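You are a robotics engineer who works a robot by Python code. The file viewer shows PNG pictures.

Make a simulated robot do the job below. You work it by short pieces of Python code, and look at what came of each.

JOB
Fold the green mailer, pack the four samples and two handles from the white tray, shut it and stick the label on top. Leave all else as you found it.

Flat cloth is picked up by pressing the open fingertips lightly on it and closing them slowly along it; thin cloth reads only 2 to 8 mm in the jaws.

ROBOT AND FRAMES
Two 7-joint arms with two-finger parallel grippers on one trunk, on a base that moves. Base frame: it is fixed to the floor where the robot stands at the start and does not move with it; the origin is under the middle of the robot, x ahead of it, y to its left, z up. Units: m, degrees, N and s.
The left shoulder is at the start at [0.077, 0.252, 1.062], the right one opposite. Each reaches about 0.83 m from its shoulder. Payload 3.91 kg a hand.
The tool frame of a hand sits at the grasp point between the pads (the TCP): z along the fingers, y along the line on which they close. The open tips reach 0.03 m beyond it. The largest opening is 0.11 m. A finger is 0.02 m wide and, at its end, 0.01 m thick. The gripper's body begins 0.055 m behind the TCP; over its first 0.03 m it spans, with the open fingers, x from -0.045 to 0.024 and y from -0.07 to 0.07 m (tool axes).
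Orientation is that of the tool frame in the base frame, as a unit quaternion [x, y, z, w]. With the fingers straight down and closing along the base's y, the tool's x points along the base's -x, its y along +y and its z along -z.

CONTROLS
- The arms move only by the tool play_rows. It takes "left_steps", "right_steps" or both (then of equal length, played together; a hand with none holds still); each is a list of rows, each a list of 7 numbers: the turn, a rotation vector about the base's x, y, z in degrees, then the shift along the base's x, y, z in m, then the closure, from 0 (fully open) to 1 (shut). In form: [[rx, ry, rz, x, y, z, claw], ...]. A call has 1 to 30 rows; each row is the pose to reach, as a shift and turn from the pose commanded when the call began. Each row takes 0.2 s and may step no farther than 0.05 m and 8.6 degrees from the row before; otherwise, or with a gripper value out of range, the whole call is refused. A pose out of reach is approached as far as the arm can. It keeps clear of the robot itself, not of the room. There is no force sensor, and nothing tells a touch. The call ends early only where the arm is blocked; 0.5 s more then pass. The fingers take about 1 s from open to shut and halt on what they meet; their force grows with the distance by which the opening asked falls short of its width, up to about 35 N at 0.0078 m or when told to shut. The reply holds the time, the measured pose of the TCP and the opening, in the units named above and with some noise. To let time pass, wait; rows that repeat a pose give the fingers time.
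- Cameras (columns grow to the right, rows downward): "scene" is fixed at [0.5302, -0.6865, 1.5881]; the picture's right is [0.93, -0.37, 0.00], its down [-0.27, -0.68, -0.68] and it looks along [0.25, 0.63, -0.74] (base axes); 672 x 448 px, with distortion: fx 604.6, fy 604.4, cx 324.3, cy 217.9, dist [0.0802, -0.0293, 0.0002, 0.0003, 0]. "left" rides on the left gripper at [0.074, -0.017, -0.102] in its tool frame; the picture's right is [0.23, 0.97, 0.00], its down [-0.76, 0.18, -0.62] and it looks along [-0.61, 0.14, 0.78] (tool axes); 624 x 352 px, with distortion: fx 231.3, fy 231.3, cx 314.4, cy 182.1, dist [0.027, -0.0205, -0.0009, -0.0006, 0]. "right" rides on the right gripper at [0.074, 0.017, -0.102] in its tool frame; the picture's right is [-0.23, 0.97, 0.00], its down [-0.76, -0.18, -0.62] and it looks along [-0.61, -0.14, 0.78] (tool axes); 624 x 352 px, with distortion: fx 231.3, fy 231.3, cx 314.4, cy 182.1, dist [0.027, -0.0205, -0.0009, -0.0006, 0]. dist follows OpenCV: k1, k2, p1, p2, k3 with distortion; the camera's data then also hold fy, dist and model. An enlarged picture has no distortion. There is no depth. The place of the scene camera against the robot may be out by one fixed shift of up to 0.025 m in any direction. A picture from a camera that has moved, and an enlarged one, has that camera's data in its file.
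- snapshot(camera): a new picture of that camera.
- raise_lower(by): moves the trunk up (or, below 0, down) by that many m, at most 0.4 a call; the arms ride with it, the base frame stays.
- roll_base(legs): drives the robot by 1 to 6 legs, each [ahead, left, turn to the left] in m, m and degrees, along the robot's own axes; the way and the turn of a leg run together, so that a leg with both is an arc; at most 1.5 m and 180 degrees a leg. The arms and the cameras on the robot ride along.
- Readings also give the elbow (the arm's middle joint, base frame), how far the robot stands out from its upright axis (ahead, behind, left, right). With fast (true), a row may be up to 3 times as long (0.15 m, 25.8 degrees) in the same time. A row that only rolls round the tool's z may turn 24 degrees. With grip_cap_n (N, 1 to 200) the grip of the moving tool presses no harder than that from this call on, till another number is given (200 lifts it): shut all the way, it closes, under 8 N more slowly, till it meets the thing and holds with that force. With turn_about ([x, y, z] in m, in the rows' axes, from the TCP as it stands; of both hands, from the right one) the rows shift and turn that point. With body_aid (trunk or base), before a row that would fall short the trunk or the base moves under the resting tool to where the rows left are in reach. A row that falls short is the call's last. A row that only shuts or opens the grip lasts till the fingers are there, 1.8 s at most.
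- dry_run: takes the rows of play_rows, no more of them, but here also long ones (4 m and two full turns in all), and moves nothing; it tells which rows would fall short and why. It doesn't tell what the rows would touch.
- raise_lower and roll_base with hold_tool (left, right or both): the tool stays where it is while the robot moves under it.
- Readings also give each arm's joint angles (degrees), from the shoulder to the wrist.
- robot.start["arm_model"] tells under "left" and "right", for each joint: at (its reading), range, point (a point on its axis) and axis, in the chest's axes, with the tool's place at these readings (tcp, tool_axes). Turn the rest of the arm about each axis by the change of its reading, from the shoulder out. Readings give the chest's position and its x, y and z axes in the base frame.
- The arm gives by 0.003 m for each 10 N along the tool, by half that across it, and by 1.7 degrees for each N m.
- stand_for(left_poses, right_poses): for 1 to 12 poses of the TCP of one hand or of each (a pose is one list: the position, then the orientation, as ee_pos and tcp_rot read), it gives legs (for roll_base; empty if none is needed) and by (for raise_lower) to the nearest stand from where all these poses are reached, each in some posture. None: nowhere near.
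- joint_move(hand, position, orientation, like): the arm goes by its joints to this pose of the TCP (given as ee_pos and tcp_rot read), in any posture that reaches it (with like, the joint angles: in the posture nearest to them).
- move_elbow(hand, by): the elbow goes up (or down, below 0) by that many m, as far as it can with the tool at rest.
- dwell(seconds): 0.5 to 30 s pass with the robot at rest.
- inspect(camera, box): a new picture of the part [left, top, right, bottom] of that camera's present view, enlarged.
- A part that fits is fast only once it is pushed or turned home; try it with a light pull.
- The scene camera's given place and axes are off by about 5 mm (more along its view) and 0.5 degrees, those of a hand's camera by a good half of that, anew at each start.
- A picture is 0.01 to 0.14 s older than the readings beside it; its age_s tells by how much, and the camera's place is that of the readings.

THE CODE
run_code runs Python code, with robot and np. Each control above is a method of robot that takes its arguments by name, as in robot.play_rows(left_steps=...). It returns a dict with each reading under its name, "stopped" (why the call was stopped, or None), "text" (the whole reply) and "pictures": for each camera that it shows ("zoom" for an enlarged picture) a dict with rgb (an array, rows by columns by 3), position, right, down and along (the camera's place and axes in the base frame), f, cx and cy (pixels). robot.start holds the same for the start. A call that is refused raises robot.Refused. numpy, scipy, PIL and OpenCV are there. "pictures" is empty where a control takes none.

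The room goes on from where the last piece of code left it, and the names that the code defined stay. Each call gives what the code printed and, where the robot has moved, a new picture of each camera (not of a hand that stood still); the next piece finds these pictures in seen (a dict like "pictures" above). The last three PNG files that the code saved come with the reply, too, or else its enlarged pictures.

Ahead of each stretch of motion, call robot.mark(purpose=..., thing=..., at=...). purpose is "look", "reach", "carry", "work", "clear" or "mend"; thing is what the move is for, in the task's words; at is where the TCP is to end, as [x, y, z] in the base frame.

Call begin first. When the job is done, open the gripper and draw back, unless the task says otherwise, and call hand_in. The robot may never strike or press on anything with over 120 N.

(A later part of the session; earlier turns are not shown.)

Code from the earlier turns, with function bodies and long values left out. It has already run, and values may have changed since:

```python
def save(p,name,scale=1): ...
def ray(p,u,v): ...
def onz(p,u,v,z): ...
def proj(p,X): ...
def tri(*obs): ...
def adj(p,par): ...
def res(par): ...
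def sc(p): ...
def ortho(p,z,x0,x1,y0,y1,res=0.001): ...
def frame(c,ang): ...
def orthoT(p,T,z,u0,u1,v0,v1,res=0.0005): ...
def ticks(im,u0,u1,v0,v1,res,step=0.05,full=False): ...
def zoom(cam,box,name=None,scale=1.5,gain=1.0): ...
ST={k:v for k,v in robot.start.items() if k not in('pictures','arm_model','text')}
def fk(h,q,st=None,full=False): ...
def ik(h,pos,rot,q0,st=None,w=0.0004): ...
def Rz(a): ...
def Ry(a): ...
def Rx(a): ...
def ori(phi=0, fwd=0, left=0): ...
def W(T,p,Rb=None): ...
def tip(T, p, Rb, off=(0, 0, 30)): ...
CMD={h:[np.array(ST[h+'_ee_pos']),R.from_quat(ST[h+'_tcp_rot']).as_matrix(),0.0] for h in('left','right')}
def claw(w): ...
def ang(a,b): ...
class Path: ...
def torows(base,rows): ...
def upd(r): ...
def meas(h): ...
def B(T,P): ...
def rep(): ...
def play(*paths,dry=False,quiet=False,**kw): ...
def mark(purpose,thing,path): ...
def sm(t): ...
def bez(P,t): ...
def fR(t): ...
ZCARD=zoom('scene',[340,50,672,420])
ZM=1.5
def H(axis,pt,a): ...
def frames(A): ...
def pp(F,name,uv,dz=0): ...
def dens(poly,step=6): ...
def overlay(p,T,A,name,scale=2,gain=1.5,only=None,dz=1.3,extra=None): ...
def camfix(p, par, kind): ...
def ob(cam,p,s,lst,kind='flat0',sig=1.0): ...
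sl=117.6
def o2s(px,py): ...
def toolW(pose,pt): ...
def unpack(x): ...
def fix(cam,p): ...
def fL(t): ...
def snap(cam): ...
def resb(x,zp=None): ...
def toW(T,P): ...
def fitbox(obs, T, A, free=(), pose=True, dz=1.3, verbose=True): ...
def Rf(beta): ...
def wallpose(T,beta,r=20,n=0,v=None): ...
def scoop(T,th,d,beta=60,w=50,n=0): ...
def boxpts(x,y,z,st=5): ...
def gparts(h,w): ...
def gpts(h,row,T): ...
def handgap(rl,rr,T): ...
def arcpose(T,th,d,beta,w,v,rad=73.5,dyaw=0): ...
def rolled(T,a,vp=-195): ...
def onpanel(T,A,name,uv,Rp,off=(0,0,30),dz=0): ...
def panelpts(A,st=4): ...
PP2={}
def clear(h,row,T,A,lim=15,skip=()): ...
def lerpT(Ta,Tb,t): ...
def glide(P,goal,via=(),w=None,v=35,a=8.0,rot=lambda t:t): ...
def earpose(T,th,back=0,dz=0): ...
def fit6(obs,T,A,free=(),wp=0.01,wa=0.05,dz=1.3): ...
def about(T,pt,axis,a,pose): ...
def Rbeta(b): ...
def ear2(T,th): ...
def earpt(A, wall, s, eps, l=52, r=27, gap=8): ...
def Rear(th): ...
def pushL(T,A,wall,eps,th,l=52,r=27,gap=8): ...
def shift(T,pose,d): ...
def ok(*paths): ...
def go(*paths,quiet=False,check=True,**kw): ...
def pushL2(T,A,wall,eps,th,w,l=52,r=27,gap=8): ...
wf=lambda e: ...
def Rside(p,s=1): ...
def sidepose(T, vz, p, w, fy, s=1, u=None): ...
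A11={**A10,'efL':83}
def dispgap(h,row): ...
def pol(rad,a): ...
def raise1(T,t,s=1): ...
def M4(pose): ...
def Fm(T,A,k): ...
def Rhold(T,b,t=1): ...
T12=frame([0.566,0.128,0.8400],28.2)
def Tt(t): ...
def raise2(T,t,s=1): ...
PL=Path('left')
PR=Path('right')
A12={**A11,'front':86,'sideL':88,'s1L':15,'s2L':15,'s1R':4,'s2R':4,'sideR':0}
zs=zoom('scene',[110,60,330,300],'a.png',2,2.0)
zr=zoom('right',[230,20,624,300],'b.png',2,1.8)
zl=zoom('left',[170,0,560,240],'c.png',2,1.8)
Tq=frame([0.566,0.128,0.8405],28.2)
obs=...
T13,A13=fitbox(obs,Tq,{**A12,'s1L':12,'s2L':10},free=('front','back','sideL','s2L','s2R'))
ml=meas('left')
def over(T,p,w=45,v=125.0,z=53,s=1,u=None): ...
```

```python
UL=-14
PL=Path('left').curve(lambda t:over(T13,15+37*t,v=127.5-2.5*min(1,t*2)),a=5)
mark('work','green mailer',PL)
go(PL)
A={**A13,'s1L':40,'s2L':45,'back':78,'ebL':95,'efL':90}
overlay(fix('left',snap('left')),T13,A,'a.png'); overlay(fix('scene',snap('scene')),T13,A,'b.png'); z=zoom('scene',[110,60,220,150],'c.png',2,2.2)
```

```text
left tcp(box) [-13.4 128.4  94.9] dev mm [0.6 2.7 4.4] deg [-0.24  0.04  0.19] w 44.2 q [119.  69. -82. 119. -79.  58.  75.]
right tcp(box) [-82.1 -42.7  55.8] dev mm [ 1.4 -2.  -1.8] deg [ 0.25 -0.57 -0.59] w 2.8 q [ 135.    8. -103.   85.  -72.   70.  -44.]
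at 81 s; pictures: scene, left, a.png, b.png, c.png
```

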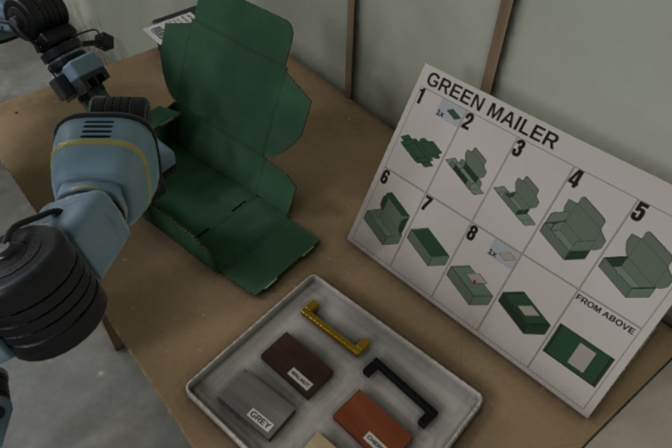

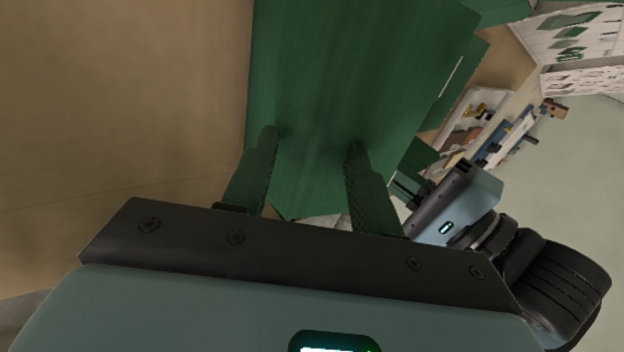

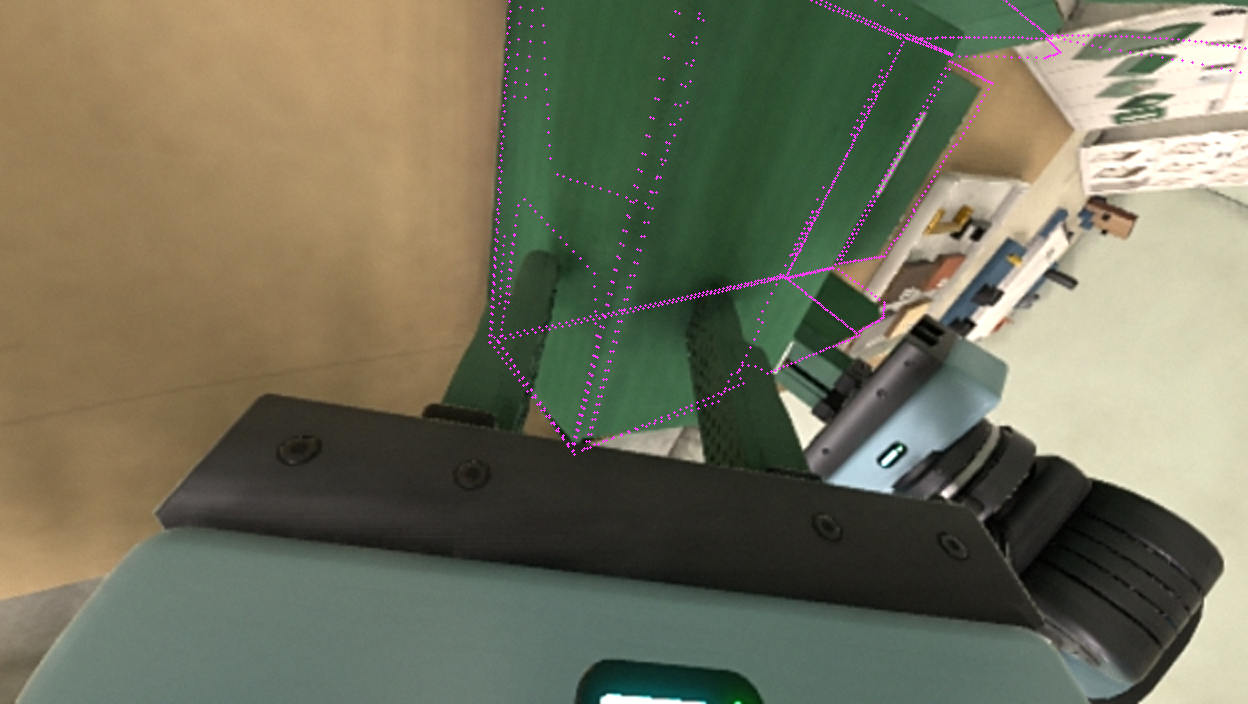

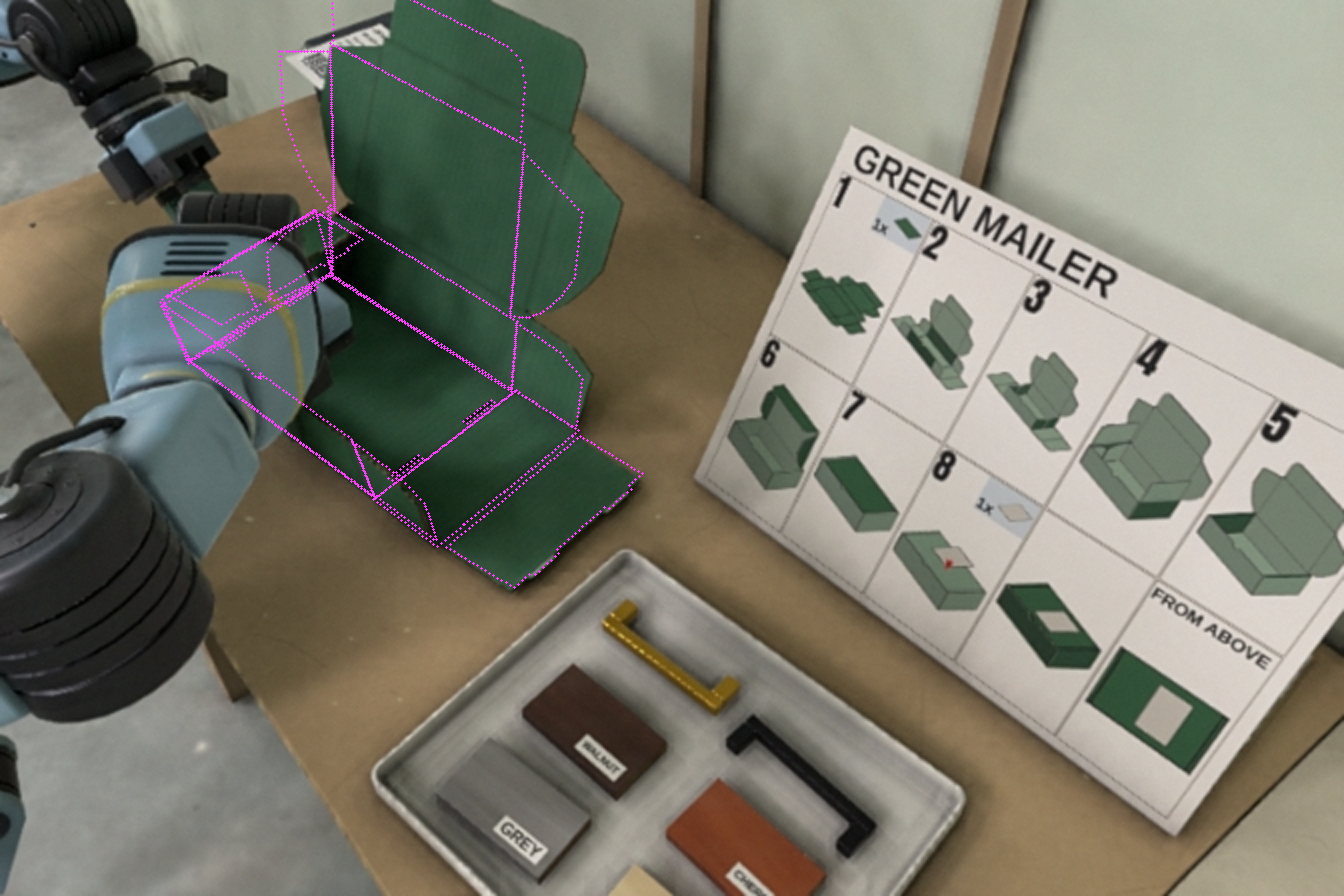

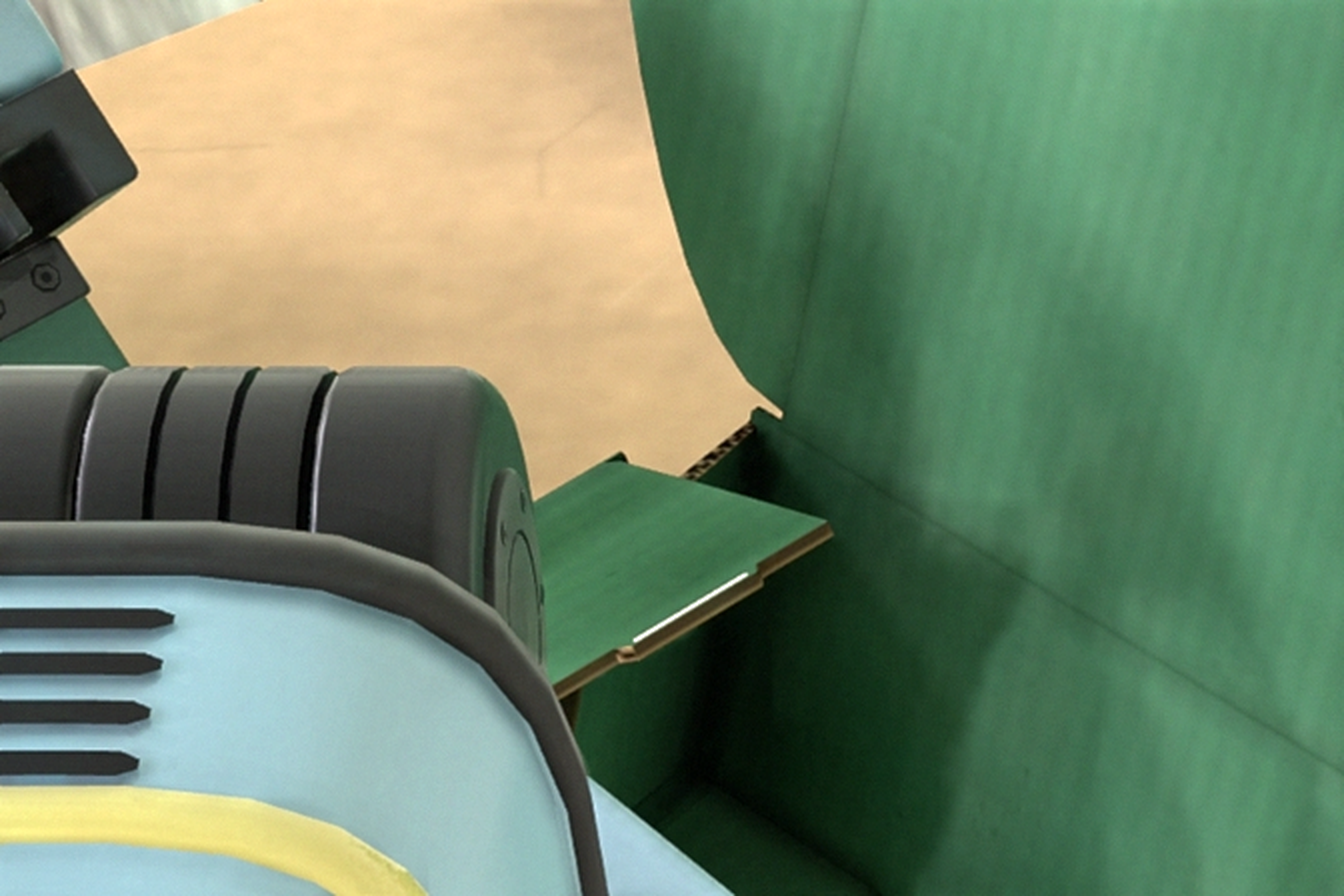

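```python
zs=z; zs2=zoom('scene',[110,40,330,300],'b.png',2,2.0); zl=zoom('left',[170,0,560,240],'c.png',2,1.8)
Tn,An=fit6([(fix('scene',zs),2,[('s2L',(73.5,275.3),(826,521),-1.3),('s2L',(57,275.3),(757,562),-1.3),('s2L',(27,275.3),(615,648),-1.3),('lid',(154,112.5),(783,418)),('sideL',(80.5,197.5),(620,454),-1.3),('ebL',(82,120.5),(700,765))])],T13,{**A13,'s1L':35,'s2L':35,'back':63},free=('back','sideL','s2L'),wp=3)
p=fix('scene',zs)
for e in(90,100,110,120,130):
    F=frames({**An,'ebL':e}); print(e,[ (proj(p,toW(Tn,pp(F,'ebL',uv,0)))[0]*2).round() for uv in[(150,120.5),(149,140),(146.5,170),(133.5,195.5),(110,195.5),(86,195.5),(82,140)]])
```

```text
pos [0.5686 0.1259 0.8405] yaw,pitch,roll [26.6  0.2 -0.3] {'back': 63.5, 'sideL': 94.2, 's2L': 35.1}
res [ 0.7 -0.1 -2.   1.4 -0.2 -0.5  0.1  1.1  0.5 -0.1 -3.1 -3.1]
90 [array([756., 423.]), array([673., 432.]), array([538., 451.]), array([410., 526.]), array([389., 647.]), array([367., 769.]), array([608., 764.])]
100 [array([756., 423.]), array([686., 439.]), array([572., 470.]), array([460., 555.]), array([438., 676.]), array([416., 798.]), array([621., 771.])]
110 [array([756., 423.]), array([701., 446.]), array([611., 488.]), array([520., 582.]), array([497., 704.]), array([475., 826.]), array([635., 778.])]
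120 [array([756., 423.]), array([717., 452.]), array([654., 504.]), array([587., 607.]), array([564., 729.]), array([541., 851.]), array([652., 784.])]
130 [array([756., 423.]), array([735., 458.]), array([701., 518.]), array([659., 629.]), array([635., 751.]), array([611., 872.]), array([669., 789.])]
at 81 s; pictures: b.png, c.png
```

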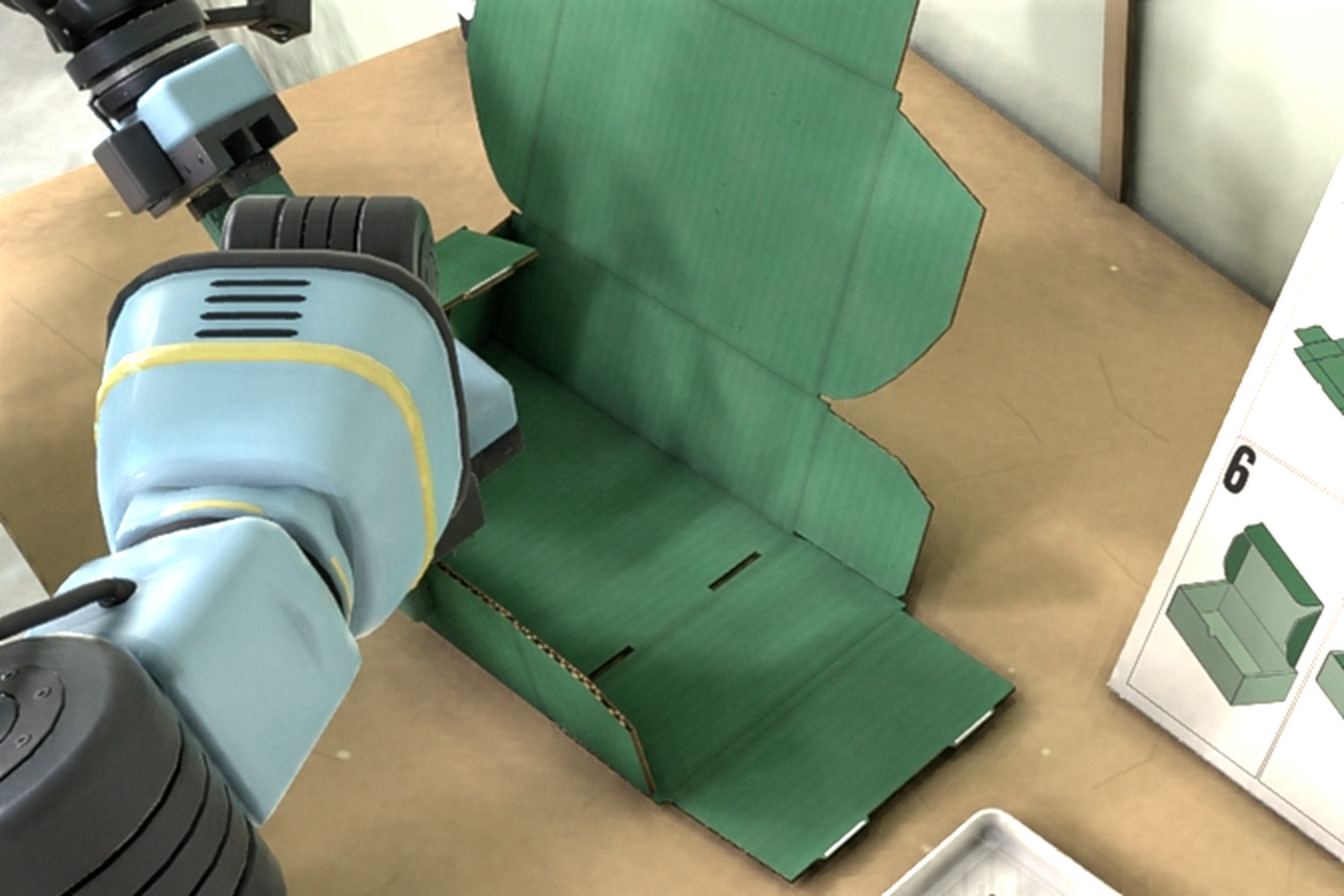

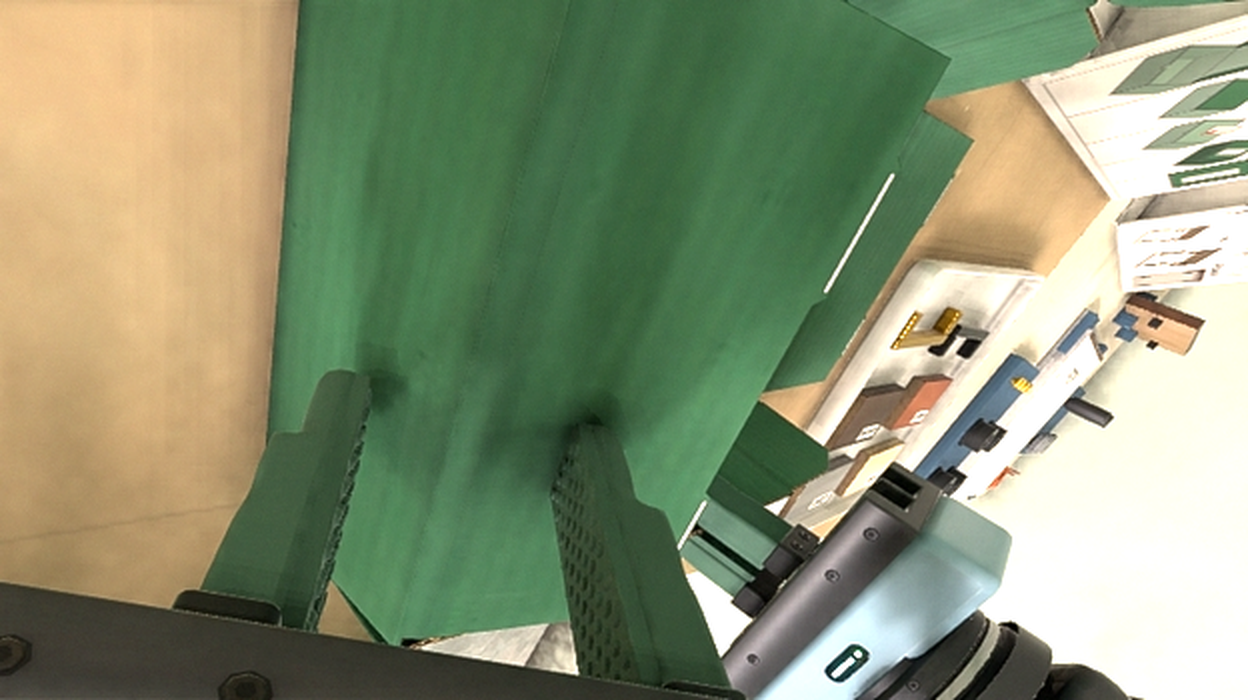

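```python
obs=[(fix('scene',zs2),2,[('base',(58,-sl),(759,553)),('base',(25.5,-sl),(710,588)),('base',(-25.5,-sl),(633,649)),('wingR',(277,-176.5),(983,210)),('wingR',(220,-176.5),(950,326)),('ebR',(133.5,-195.5),(932,509)),('lid',(154,112.5),(522,216)),('lid',(154,-112.5),(820,396)),('s2L',(73.5,275.3),(535,249),-1.3),('s2R',(73.5,-275.3),(1014,688)),('s2R',(-73.5,-275.3),(791,878)),('sideR',(80.5,-197.5),(904,604))]),
(fix('left',zl),2,[('s2L',(73.5,275.3),(949,58),-1.3),('s2L',(27,275.3),(810,302),-1.3),('s2L',(-27,275.3),(707,495),-1.3),('s2R',(73.5,-275.3),(971,143))])]
T14,A14=fitbox(obs,T13,{**A13,'s1L':35,'s2L':35,'back':63,'ebL':120,'sideL':90},free=('back','s2L','s2R'))
TB=T14; rep()
piv=W(T14,[-14,100,0])
def spin(pose,a,c=piv,d=np.zeros(3)): return c+Rz(a)@(pose[0]-c)+d,Rz(a)@pose[1]
def spinT(T,a,c=piv,d=np.zeros(3)): return M4(spin((T[:3,3],T[:3,:3]),a,c,d))
T15=spinT(T14,-21); print(T15[:3,3])
Re2R=Rz(33)@ori(0,0,90)
def ear2R(T,th,back=0,dz=0): return onpanel(T,{'back':th},'back',(118,-139),Re2R,(0,0,30+back),dz)
q=ST['right_joint angles']
for n,ps in[('spin',spin(CMD['right'],-21)),('pre',ear2R(T15,63,75)),('63',ear2R(T15,63)),('92',ear2R(T15,92))]:
    q,e,er=ik('right',*ps,q); print(n,ps[0],q.round(),round(e,4),round(er,1),fk('right',q,full=True)[2][[3,5]].ravel())
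zc_=fix('scene',ZCARD)
cb=[onz(zc_,*p_,0.8405) for p_ in[(281,231),(576,437)]]; print('card bottom',cb)
```

```text
shift [ 0.3 -1.5  0. ] yaw 26.6 {'back': np.float64(64.3), 's2L': np.float64(39.0), 's2R': np.float64(-0.8)} res [ 0.5  1.4  1.   1.7  0.2  0.5  1.1  1.6  0.1  1.5  0.   1.2 -0.3 -0.6 -1.3  0.6 -2.1 -2.2  1.5  0.6  0.2  3.2  1.6  1.9  0.8 -3.6 -1.3  1.4 -5.1  2.7  3.9
 -2.3]
left tcp(box) [-15.7 129.7  94.9] dev mm [0.5 2.7 4.4] deg [-0.24  0.04  0.19] w 44.2 q [119.  69. -82. 119. -79.  58.  75.]
right tcp(box) [-81.7 -42.5  55.8] dev mm [ 1.5 -2.  -1.8] deg [ 0.26 -0.56 -0.59] w 2.8 q [ 135.    8. -103.   85.  -72.   70.  -44.]
[0.5356 0.1098 0.8405]
spin [0.4568 0.0613 0.8981] [130.  10. -94.  98. -86.  76.  -8.] 0.0 0.0 [ 0.4073 -0.2788  1.1002  0.4475  0.0268  1.0847]
pre [ 0.6798 -0.1036  0.9277] [117.   5. -63.  11. -58. 103. -68.] 0.0175 2.0 [ 0.4102 -0.2551  1.0407  0.7183 -0.2589  1.0224]
63 [ 0.6552 -0.0428  0.8913] [113.   0. -67.  11. -54.  98. -69.] 0.0036 0.4 [ 0.4073 -0.2233  1.0208  0.7127 -0.1974  0.9843]
92 [ 0.6283 -0.0455  0.8973] [105.  25. -68.  66. -61.  67. -68.] 0.0 0.0 [ 0.3787 -0.3664  0.9766  0.6403 -0.2044  1.0008]
card bottom [array([ 0.7994, -0.0986,  0.8405]), array([ 0.9744, -0.4839,  0.8405])]
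at 81 s; pictures: none, as the robot has not moved
```

```python
piv=W(T14,[-15,93,0]); AS=-29; dd=np.array([-0.004,0.008,0])
T15=spinT(T14,AS,piv,dd); print(T15[:3,3],[ (W(T15,p_)[:2]@[0.9603,0.279]).round(3) for p_ in[(-79,-123,0),(-79,123,0),(-73,-275,0)]])
q=ST['right_joint angles']
for n,ps in[('spin',spin(CMD['right'],AS,piv,dd)),('pre',ear2R(T15,63,70)),('63',ear2R(T15,63)),('92',ear2R(T15,92))]:
    q,e,er=ik('right',*ps,q); print(n,ps[0],q.round(),round(e,4),round(er,1))
L0=tuple(CMD['left']); R0=tuple(CMD['right'])
PL=Path('left'); PR=Path('right')
for t in np.linspace(0,1,10)[1:]:
    s_=sm(t); PL.add(*spin(L0,AS*s_,piv,dd*s_),L0[2]); PR.add(*spin(R0,AS*s_,piv,dd*s_),1.0)
mark('work','green mailer',PR); TB=T15
go(PL,PR)
overlay(fix('left',snap('left')),T15,A14,'a.png'); overlay(fix('scene',snap('scene')),T15,A14,'b.png'); overlay(fix('right',snap('right')),T15,A14,'c.png')
```

```text
[0.5213 0.1157 0.8405] [np.float64(0.419), np.float64(0.497), np.float64(0.376)]
spin [0.4365 0.0786 0.8981] [130.   7. -94. 100. -88.  76.   5.] 0.0 0.0
pre [ 0.6333 -0.1115  0.9253] [111.  27. -74.  53. -44.  82. -51.] 0.0 0.0
63 [ 0.6185 -0.0521  0.8913] [109.  24. -77.  58. -45.  73. -49.] 0.0 0.0
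92 [ 0.5914 -0.0509  0.8973] [105.  35. -73.  86. -64.  53. -53.] 0.0 0.0
left tcp(box) [-17.5 129.3  94. ] dev mm [-1.3  2.3  3.5] deg [-0.65  0.08  0.03] w 44.7 q [117.  62. -79. 102. -60.  73.  35.]
right tcp(box) [-83.2 -40.6  56.6] dev mm [-0.1 -0.  -1. ] deg [ 0.12 -0.32 -0.1 ] w 2.8 q [ 142.    5. -106.  100.  -77.   63.    3.]
at 84 s; pictures: scene, right, left, a.png, b.png, c.png
```

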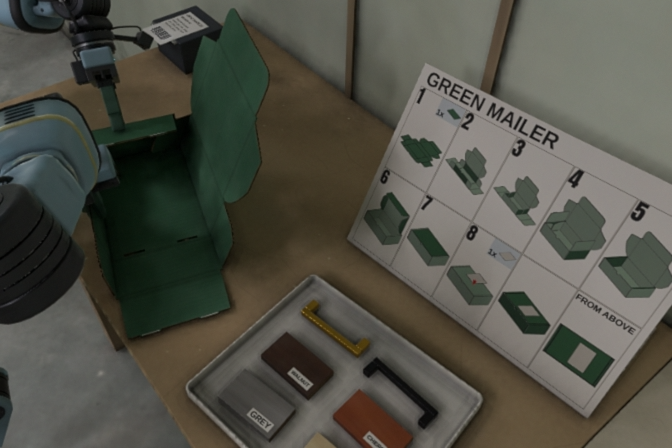

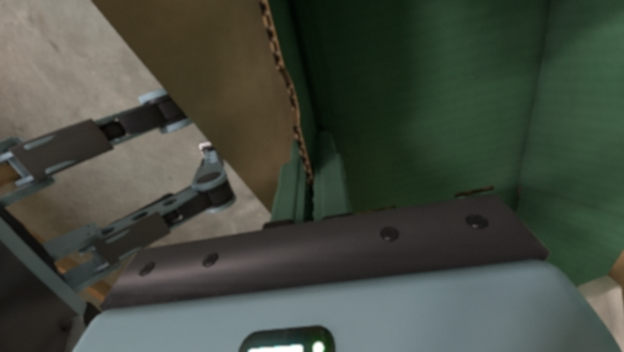

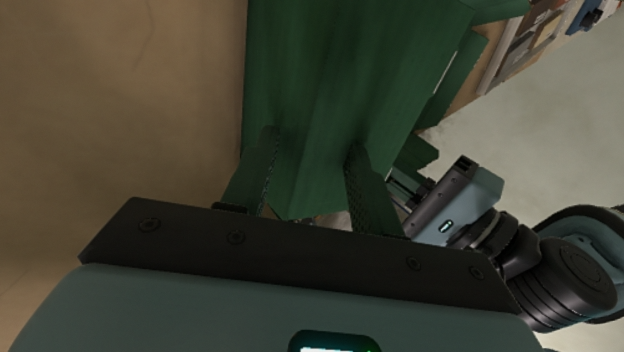

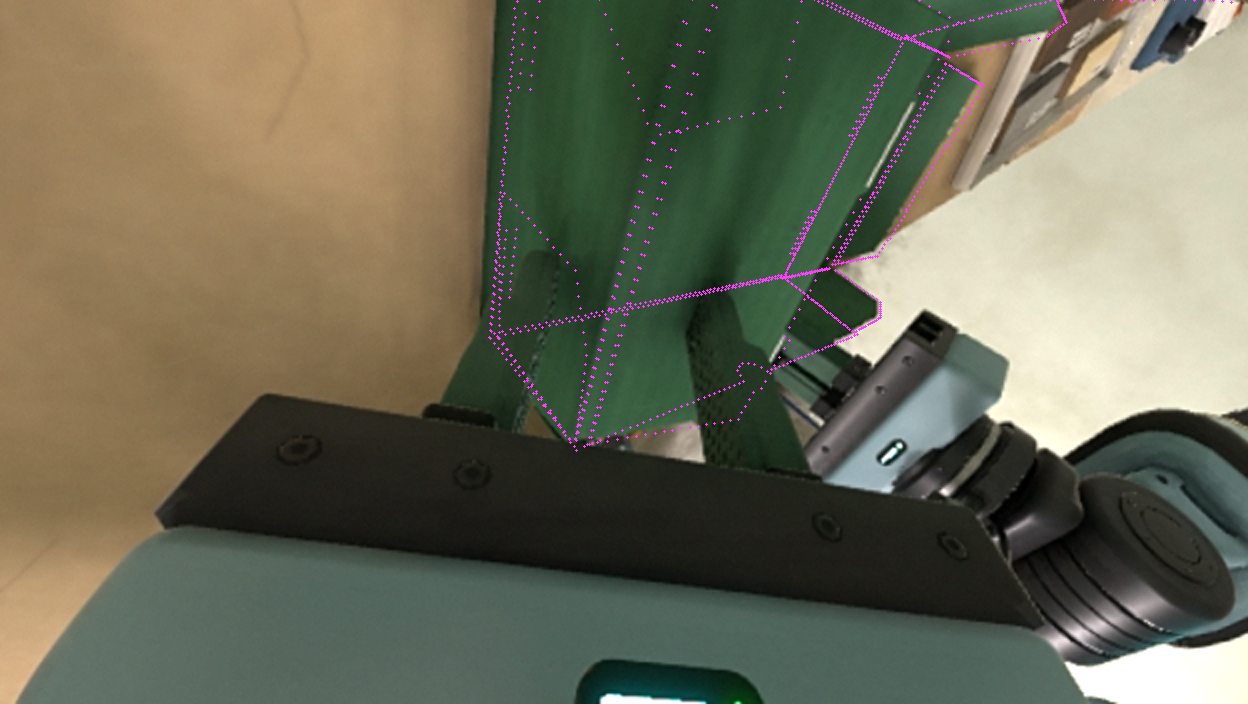

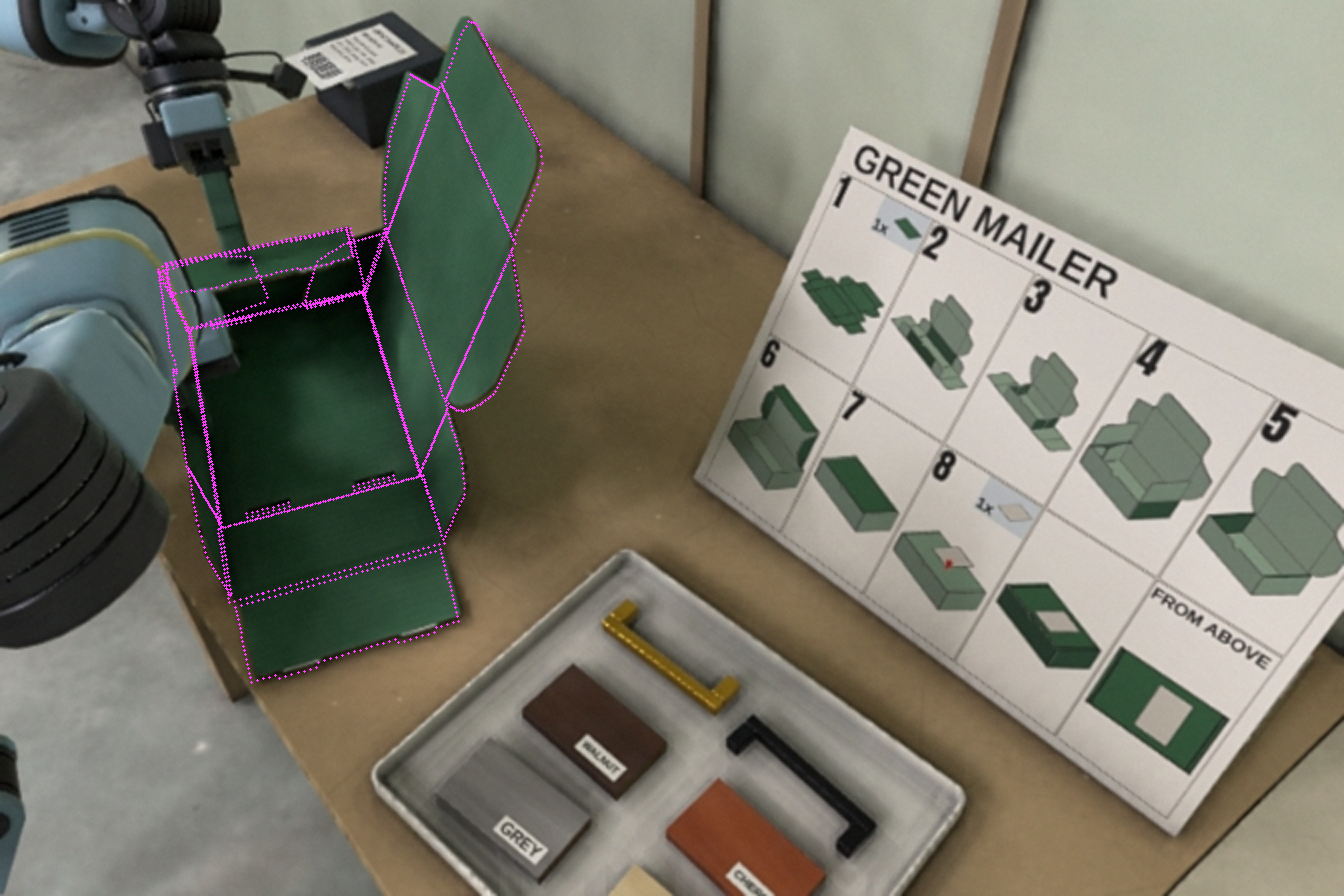

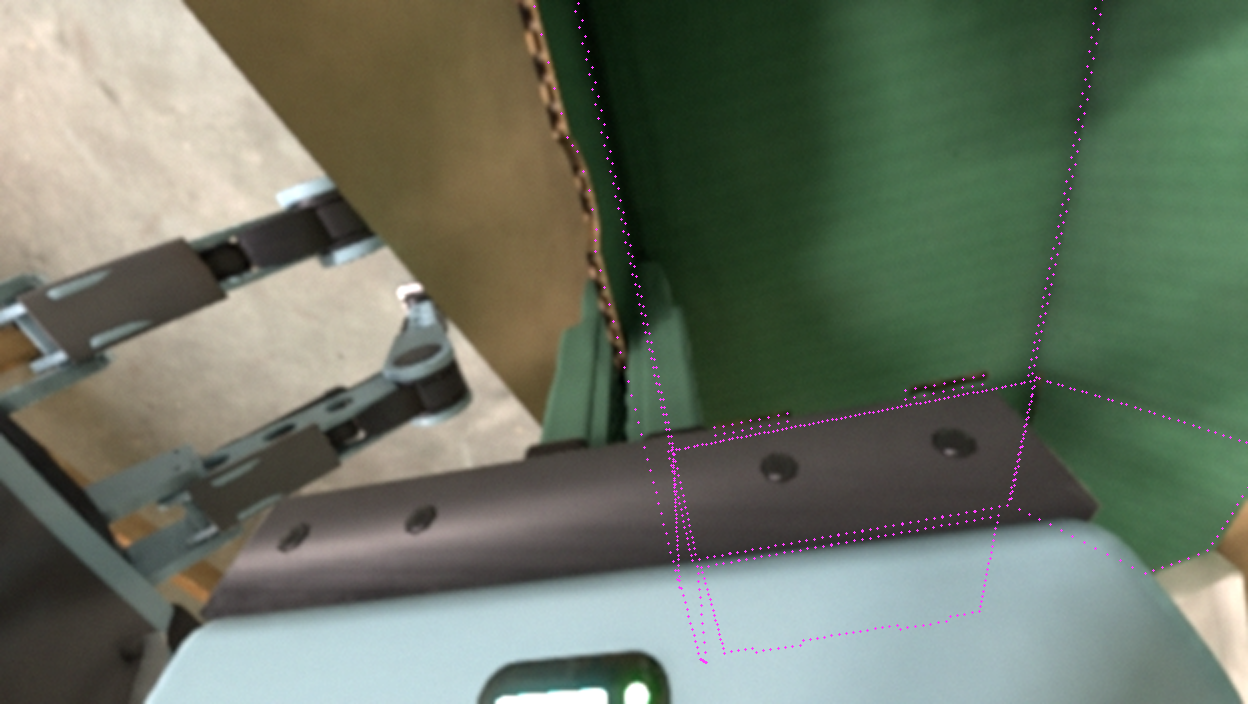

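```python
z0=zoom('scene',[70,100,205,190],'a.png',2,2.6)
R0=tuple(CMD['right'])
def Rb2(b): return about(T15,[-79,0,ZM],[0,1,0],b-85,R0[:2])
PR=Path('right').to(Rb2(83),w=4,n=1).to(Rb2(81),w=8,n=1).to(Rb2(79),w=14,n=1).to(Rb2(78),w=22,n=1).to(Rb2(78),w=32,n=1)
mark('clear','green mailer',PR)
go(PR)
z1=zoom('scene',[70,100,205,190],'b.png',2,2.6)
overlay(fix('right',snap('right')),T15,{**A14,'front':78},'c.png')
```

```text
left tcp(box) [-16.2 126.9  92.9] dev mm [ 0.1 -0.1  2.4] deg [-0.64 -0.07  0.32] w 45.2 q [116.  62. -80. 102. -60.  72.  35.]
right tcp(box) [-90.2 -40.   56.4] dev mm [-0.2  0.6 -0.2] deg [-0.28 -0.18 -0.26] w 31.6 q [ 146.    3. -109.  106.  -84.   60.   12.]
at 85 s; pictures: scene, right, a.png, b.png, c.png
```

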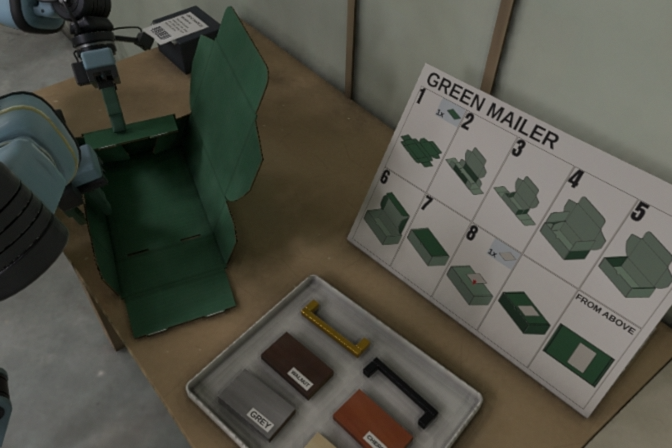

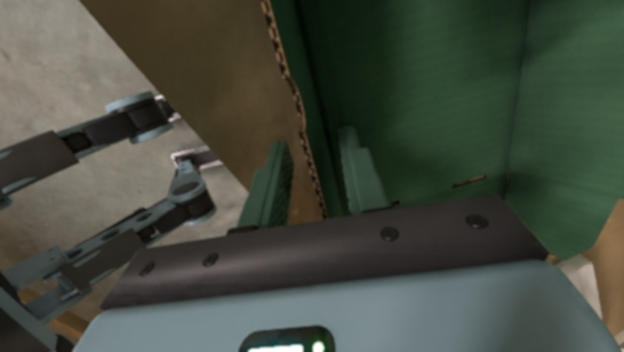

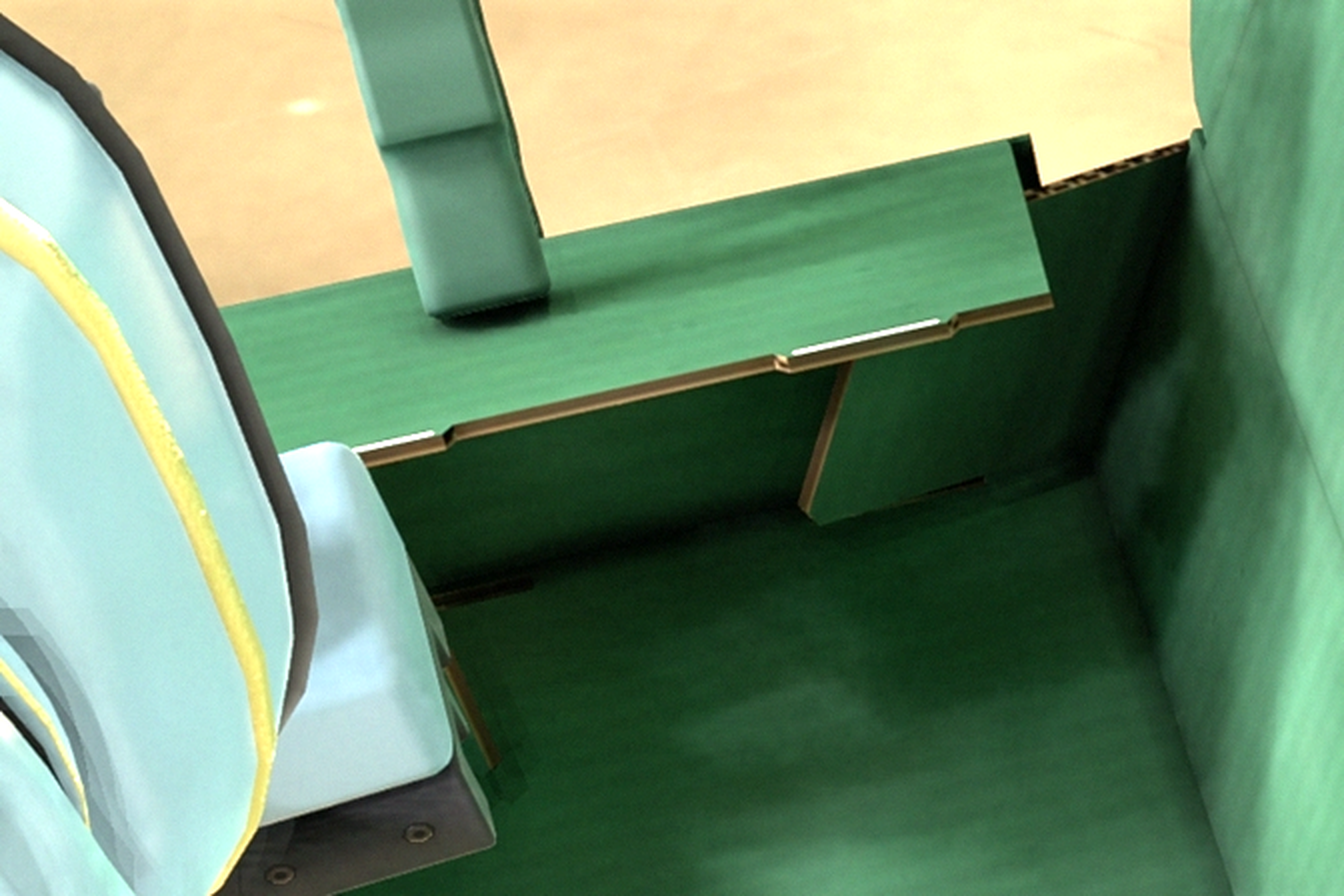

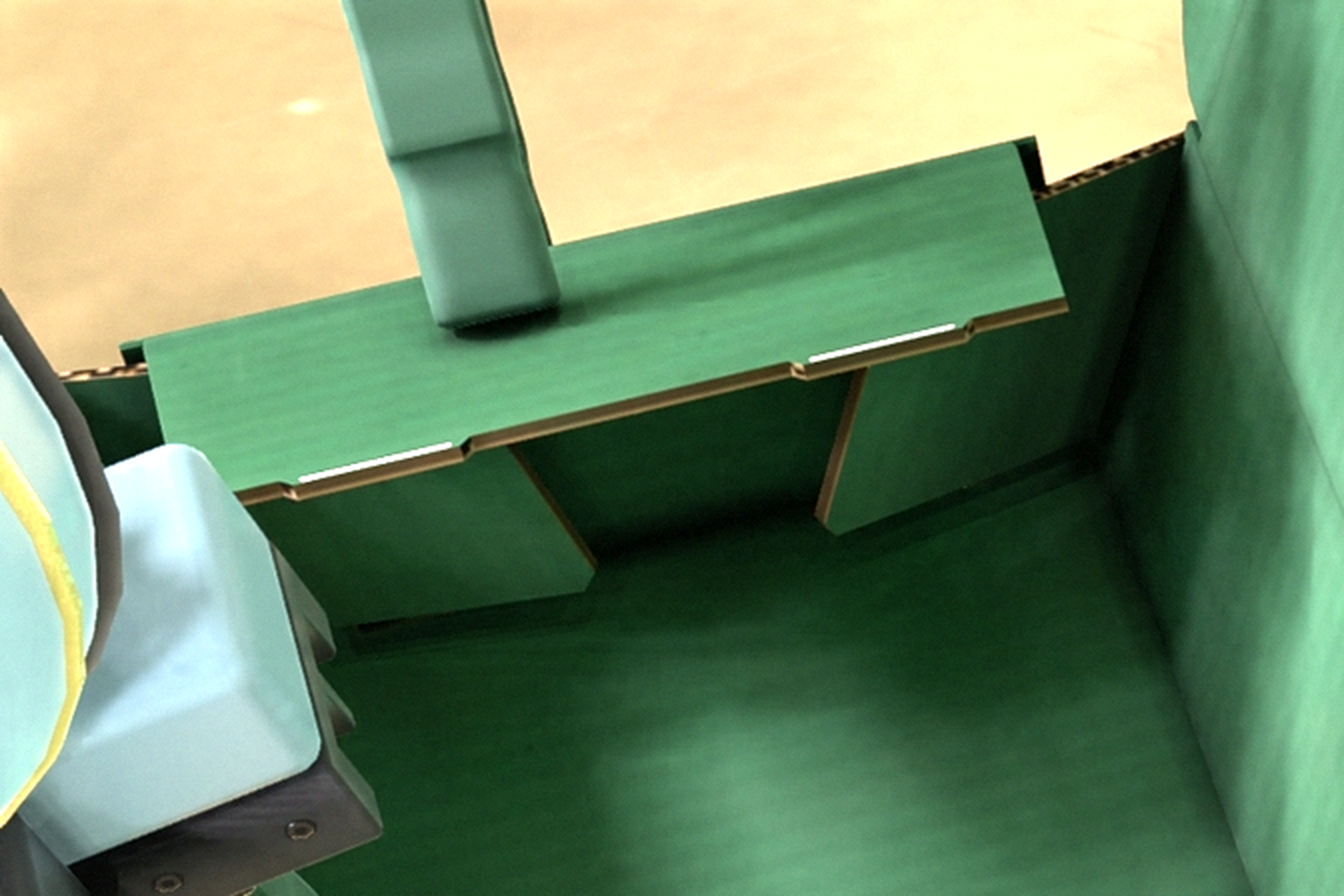

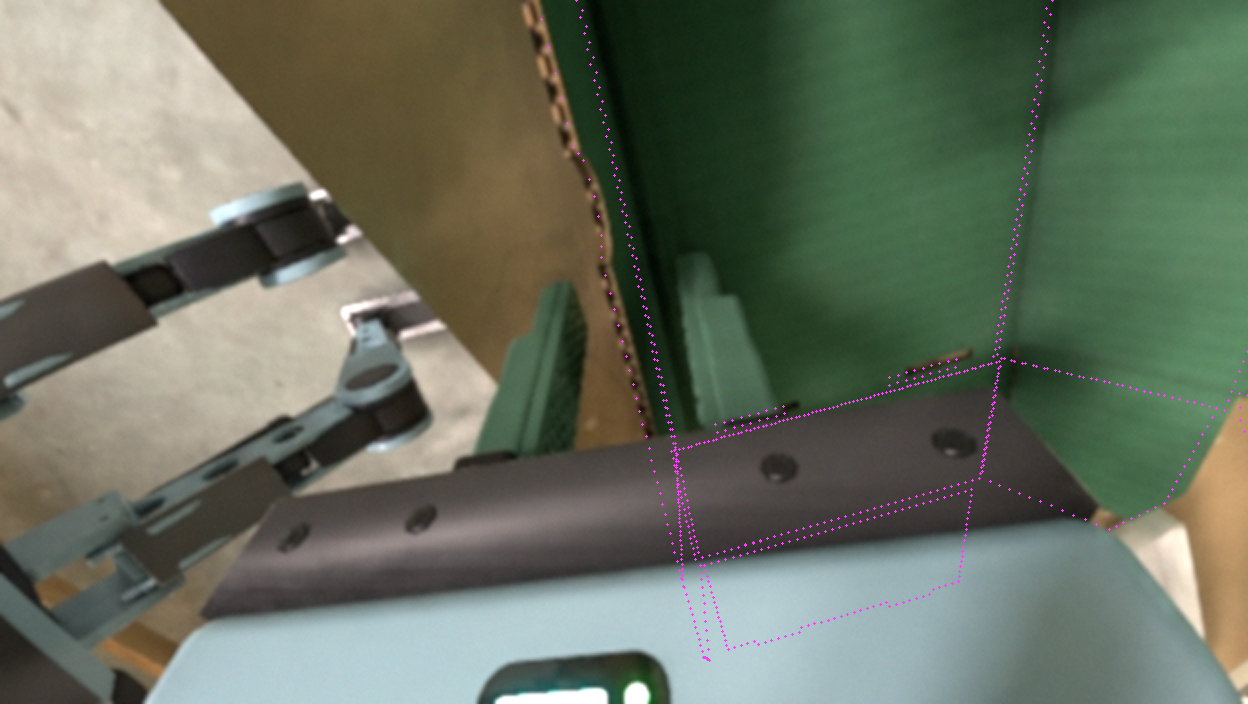

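```python
zs2=zoom('scene',[60,0,300,345],'a.png',2,2.2); zr=zoom('right',[230,0,624,280],'b.png',2,1.8); zl=zoom('left',[170,0,560,240],'c.png',2,1.8)
```

```text
at 85 s; pictures: a.png, b.png, c.png
```

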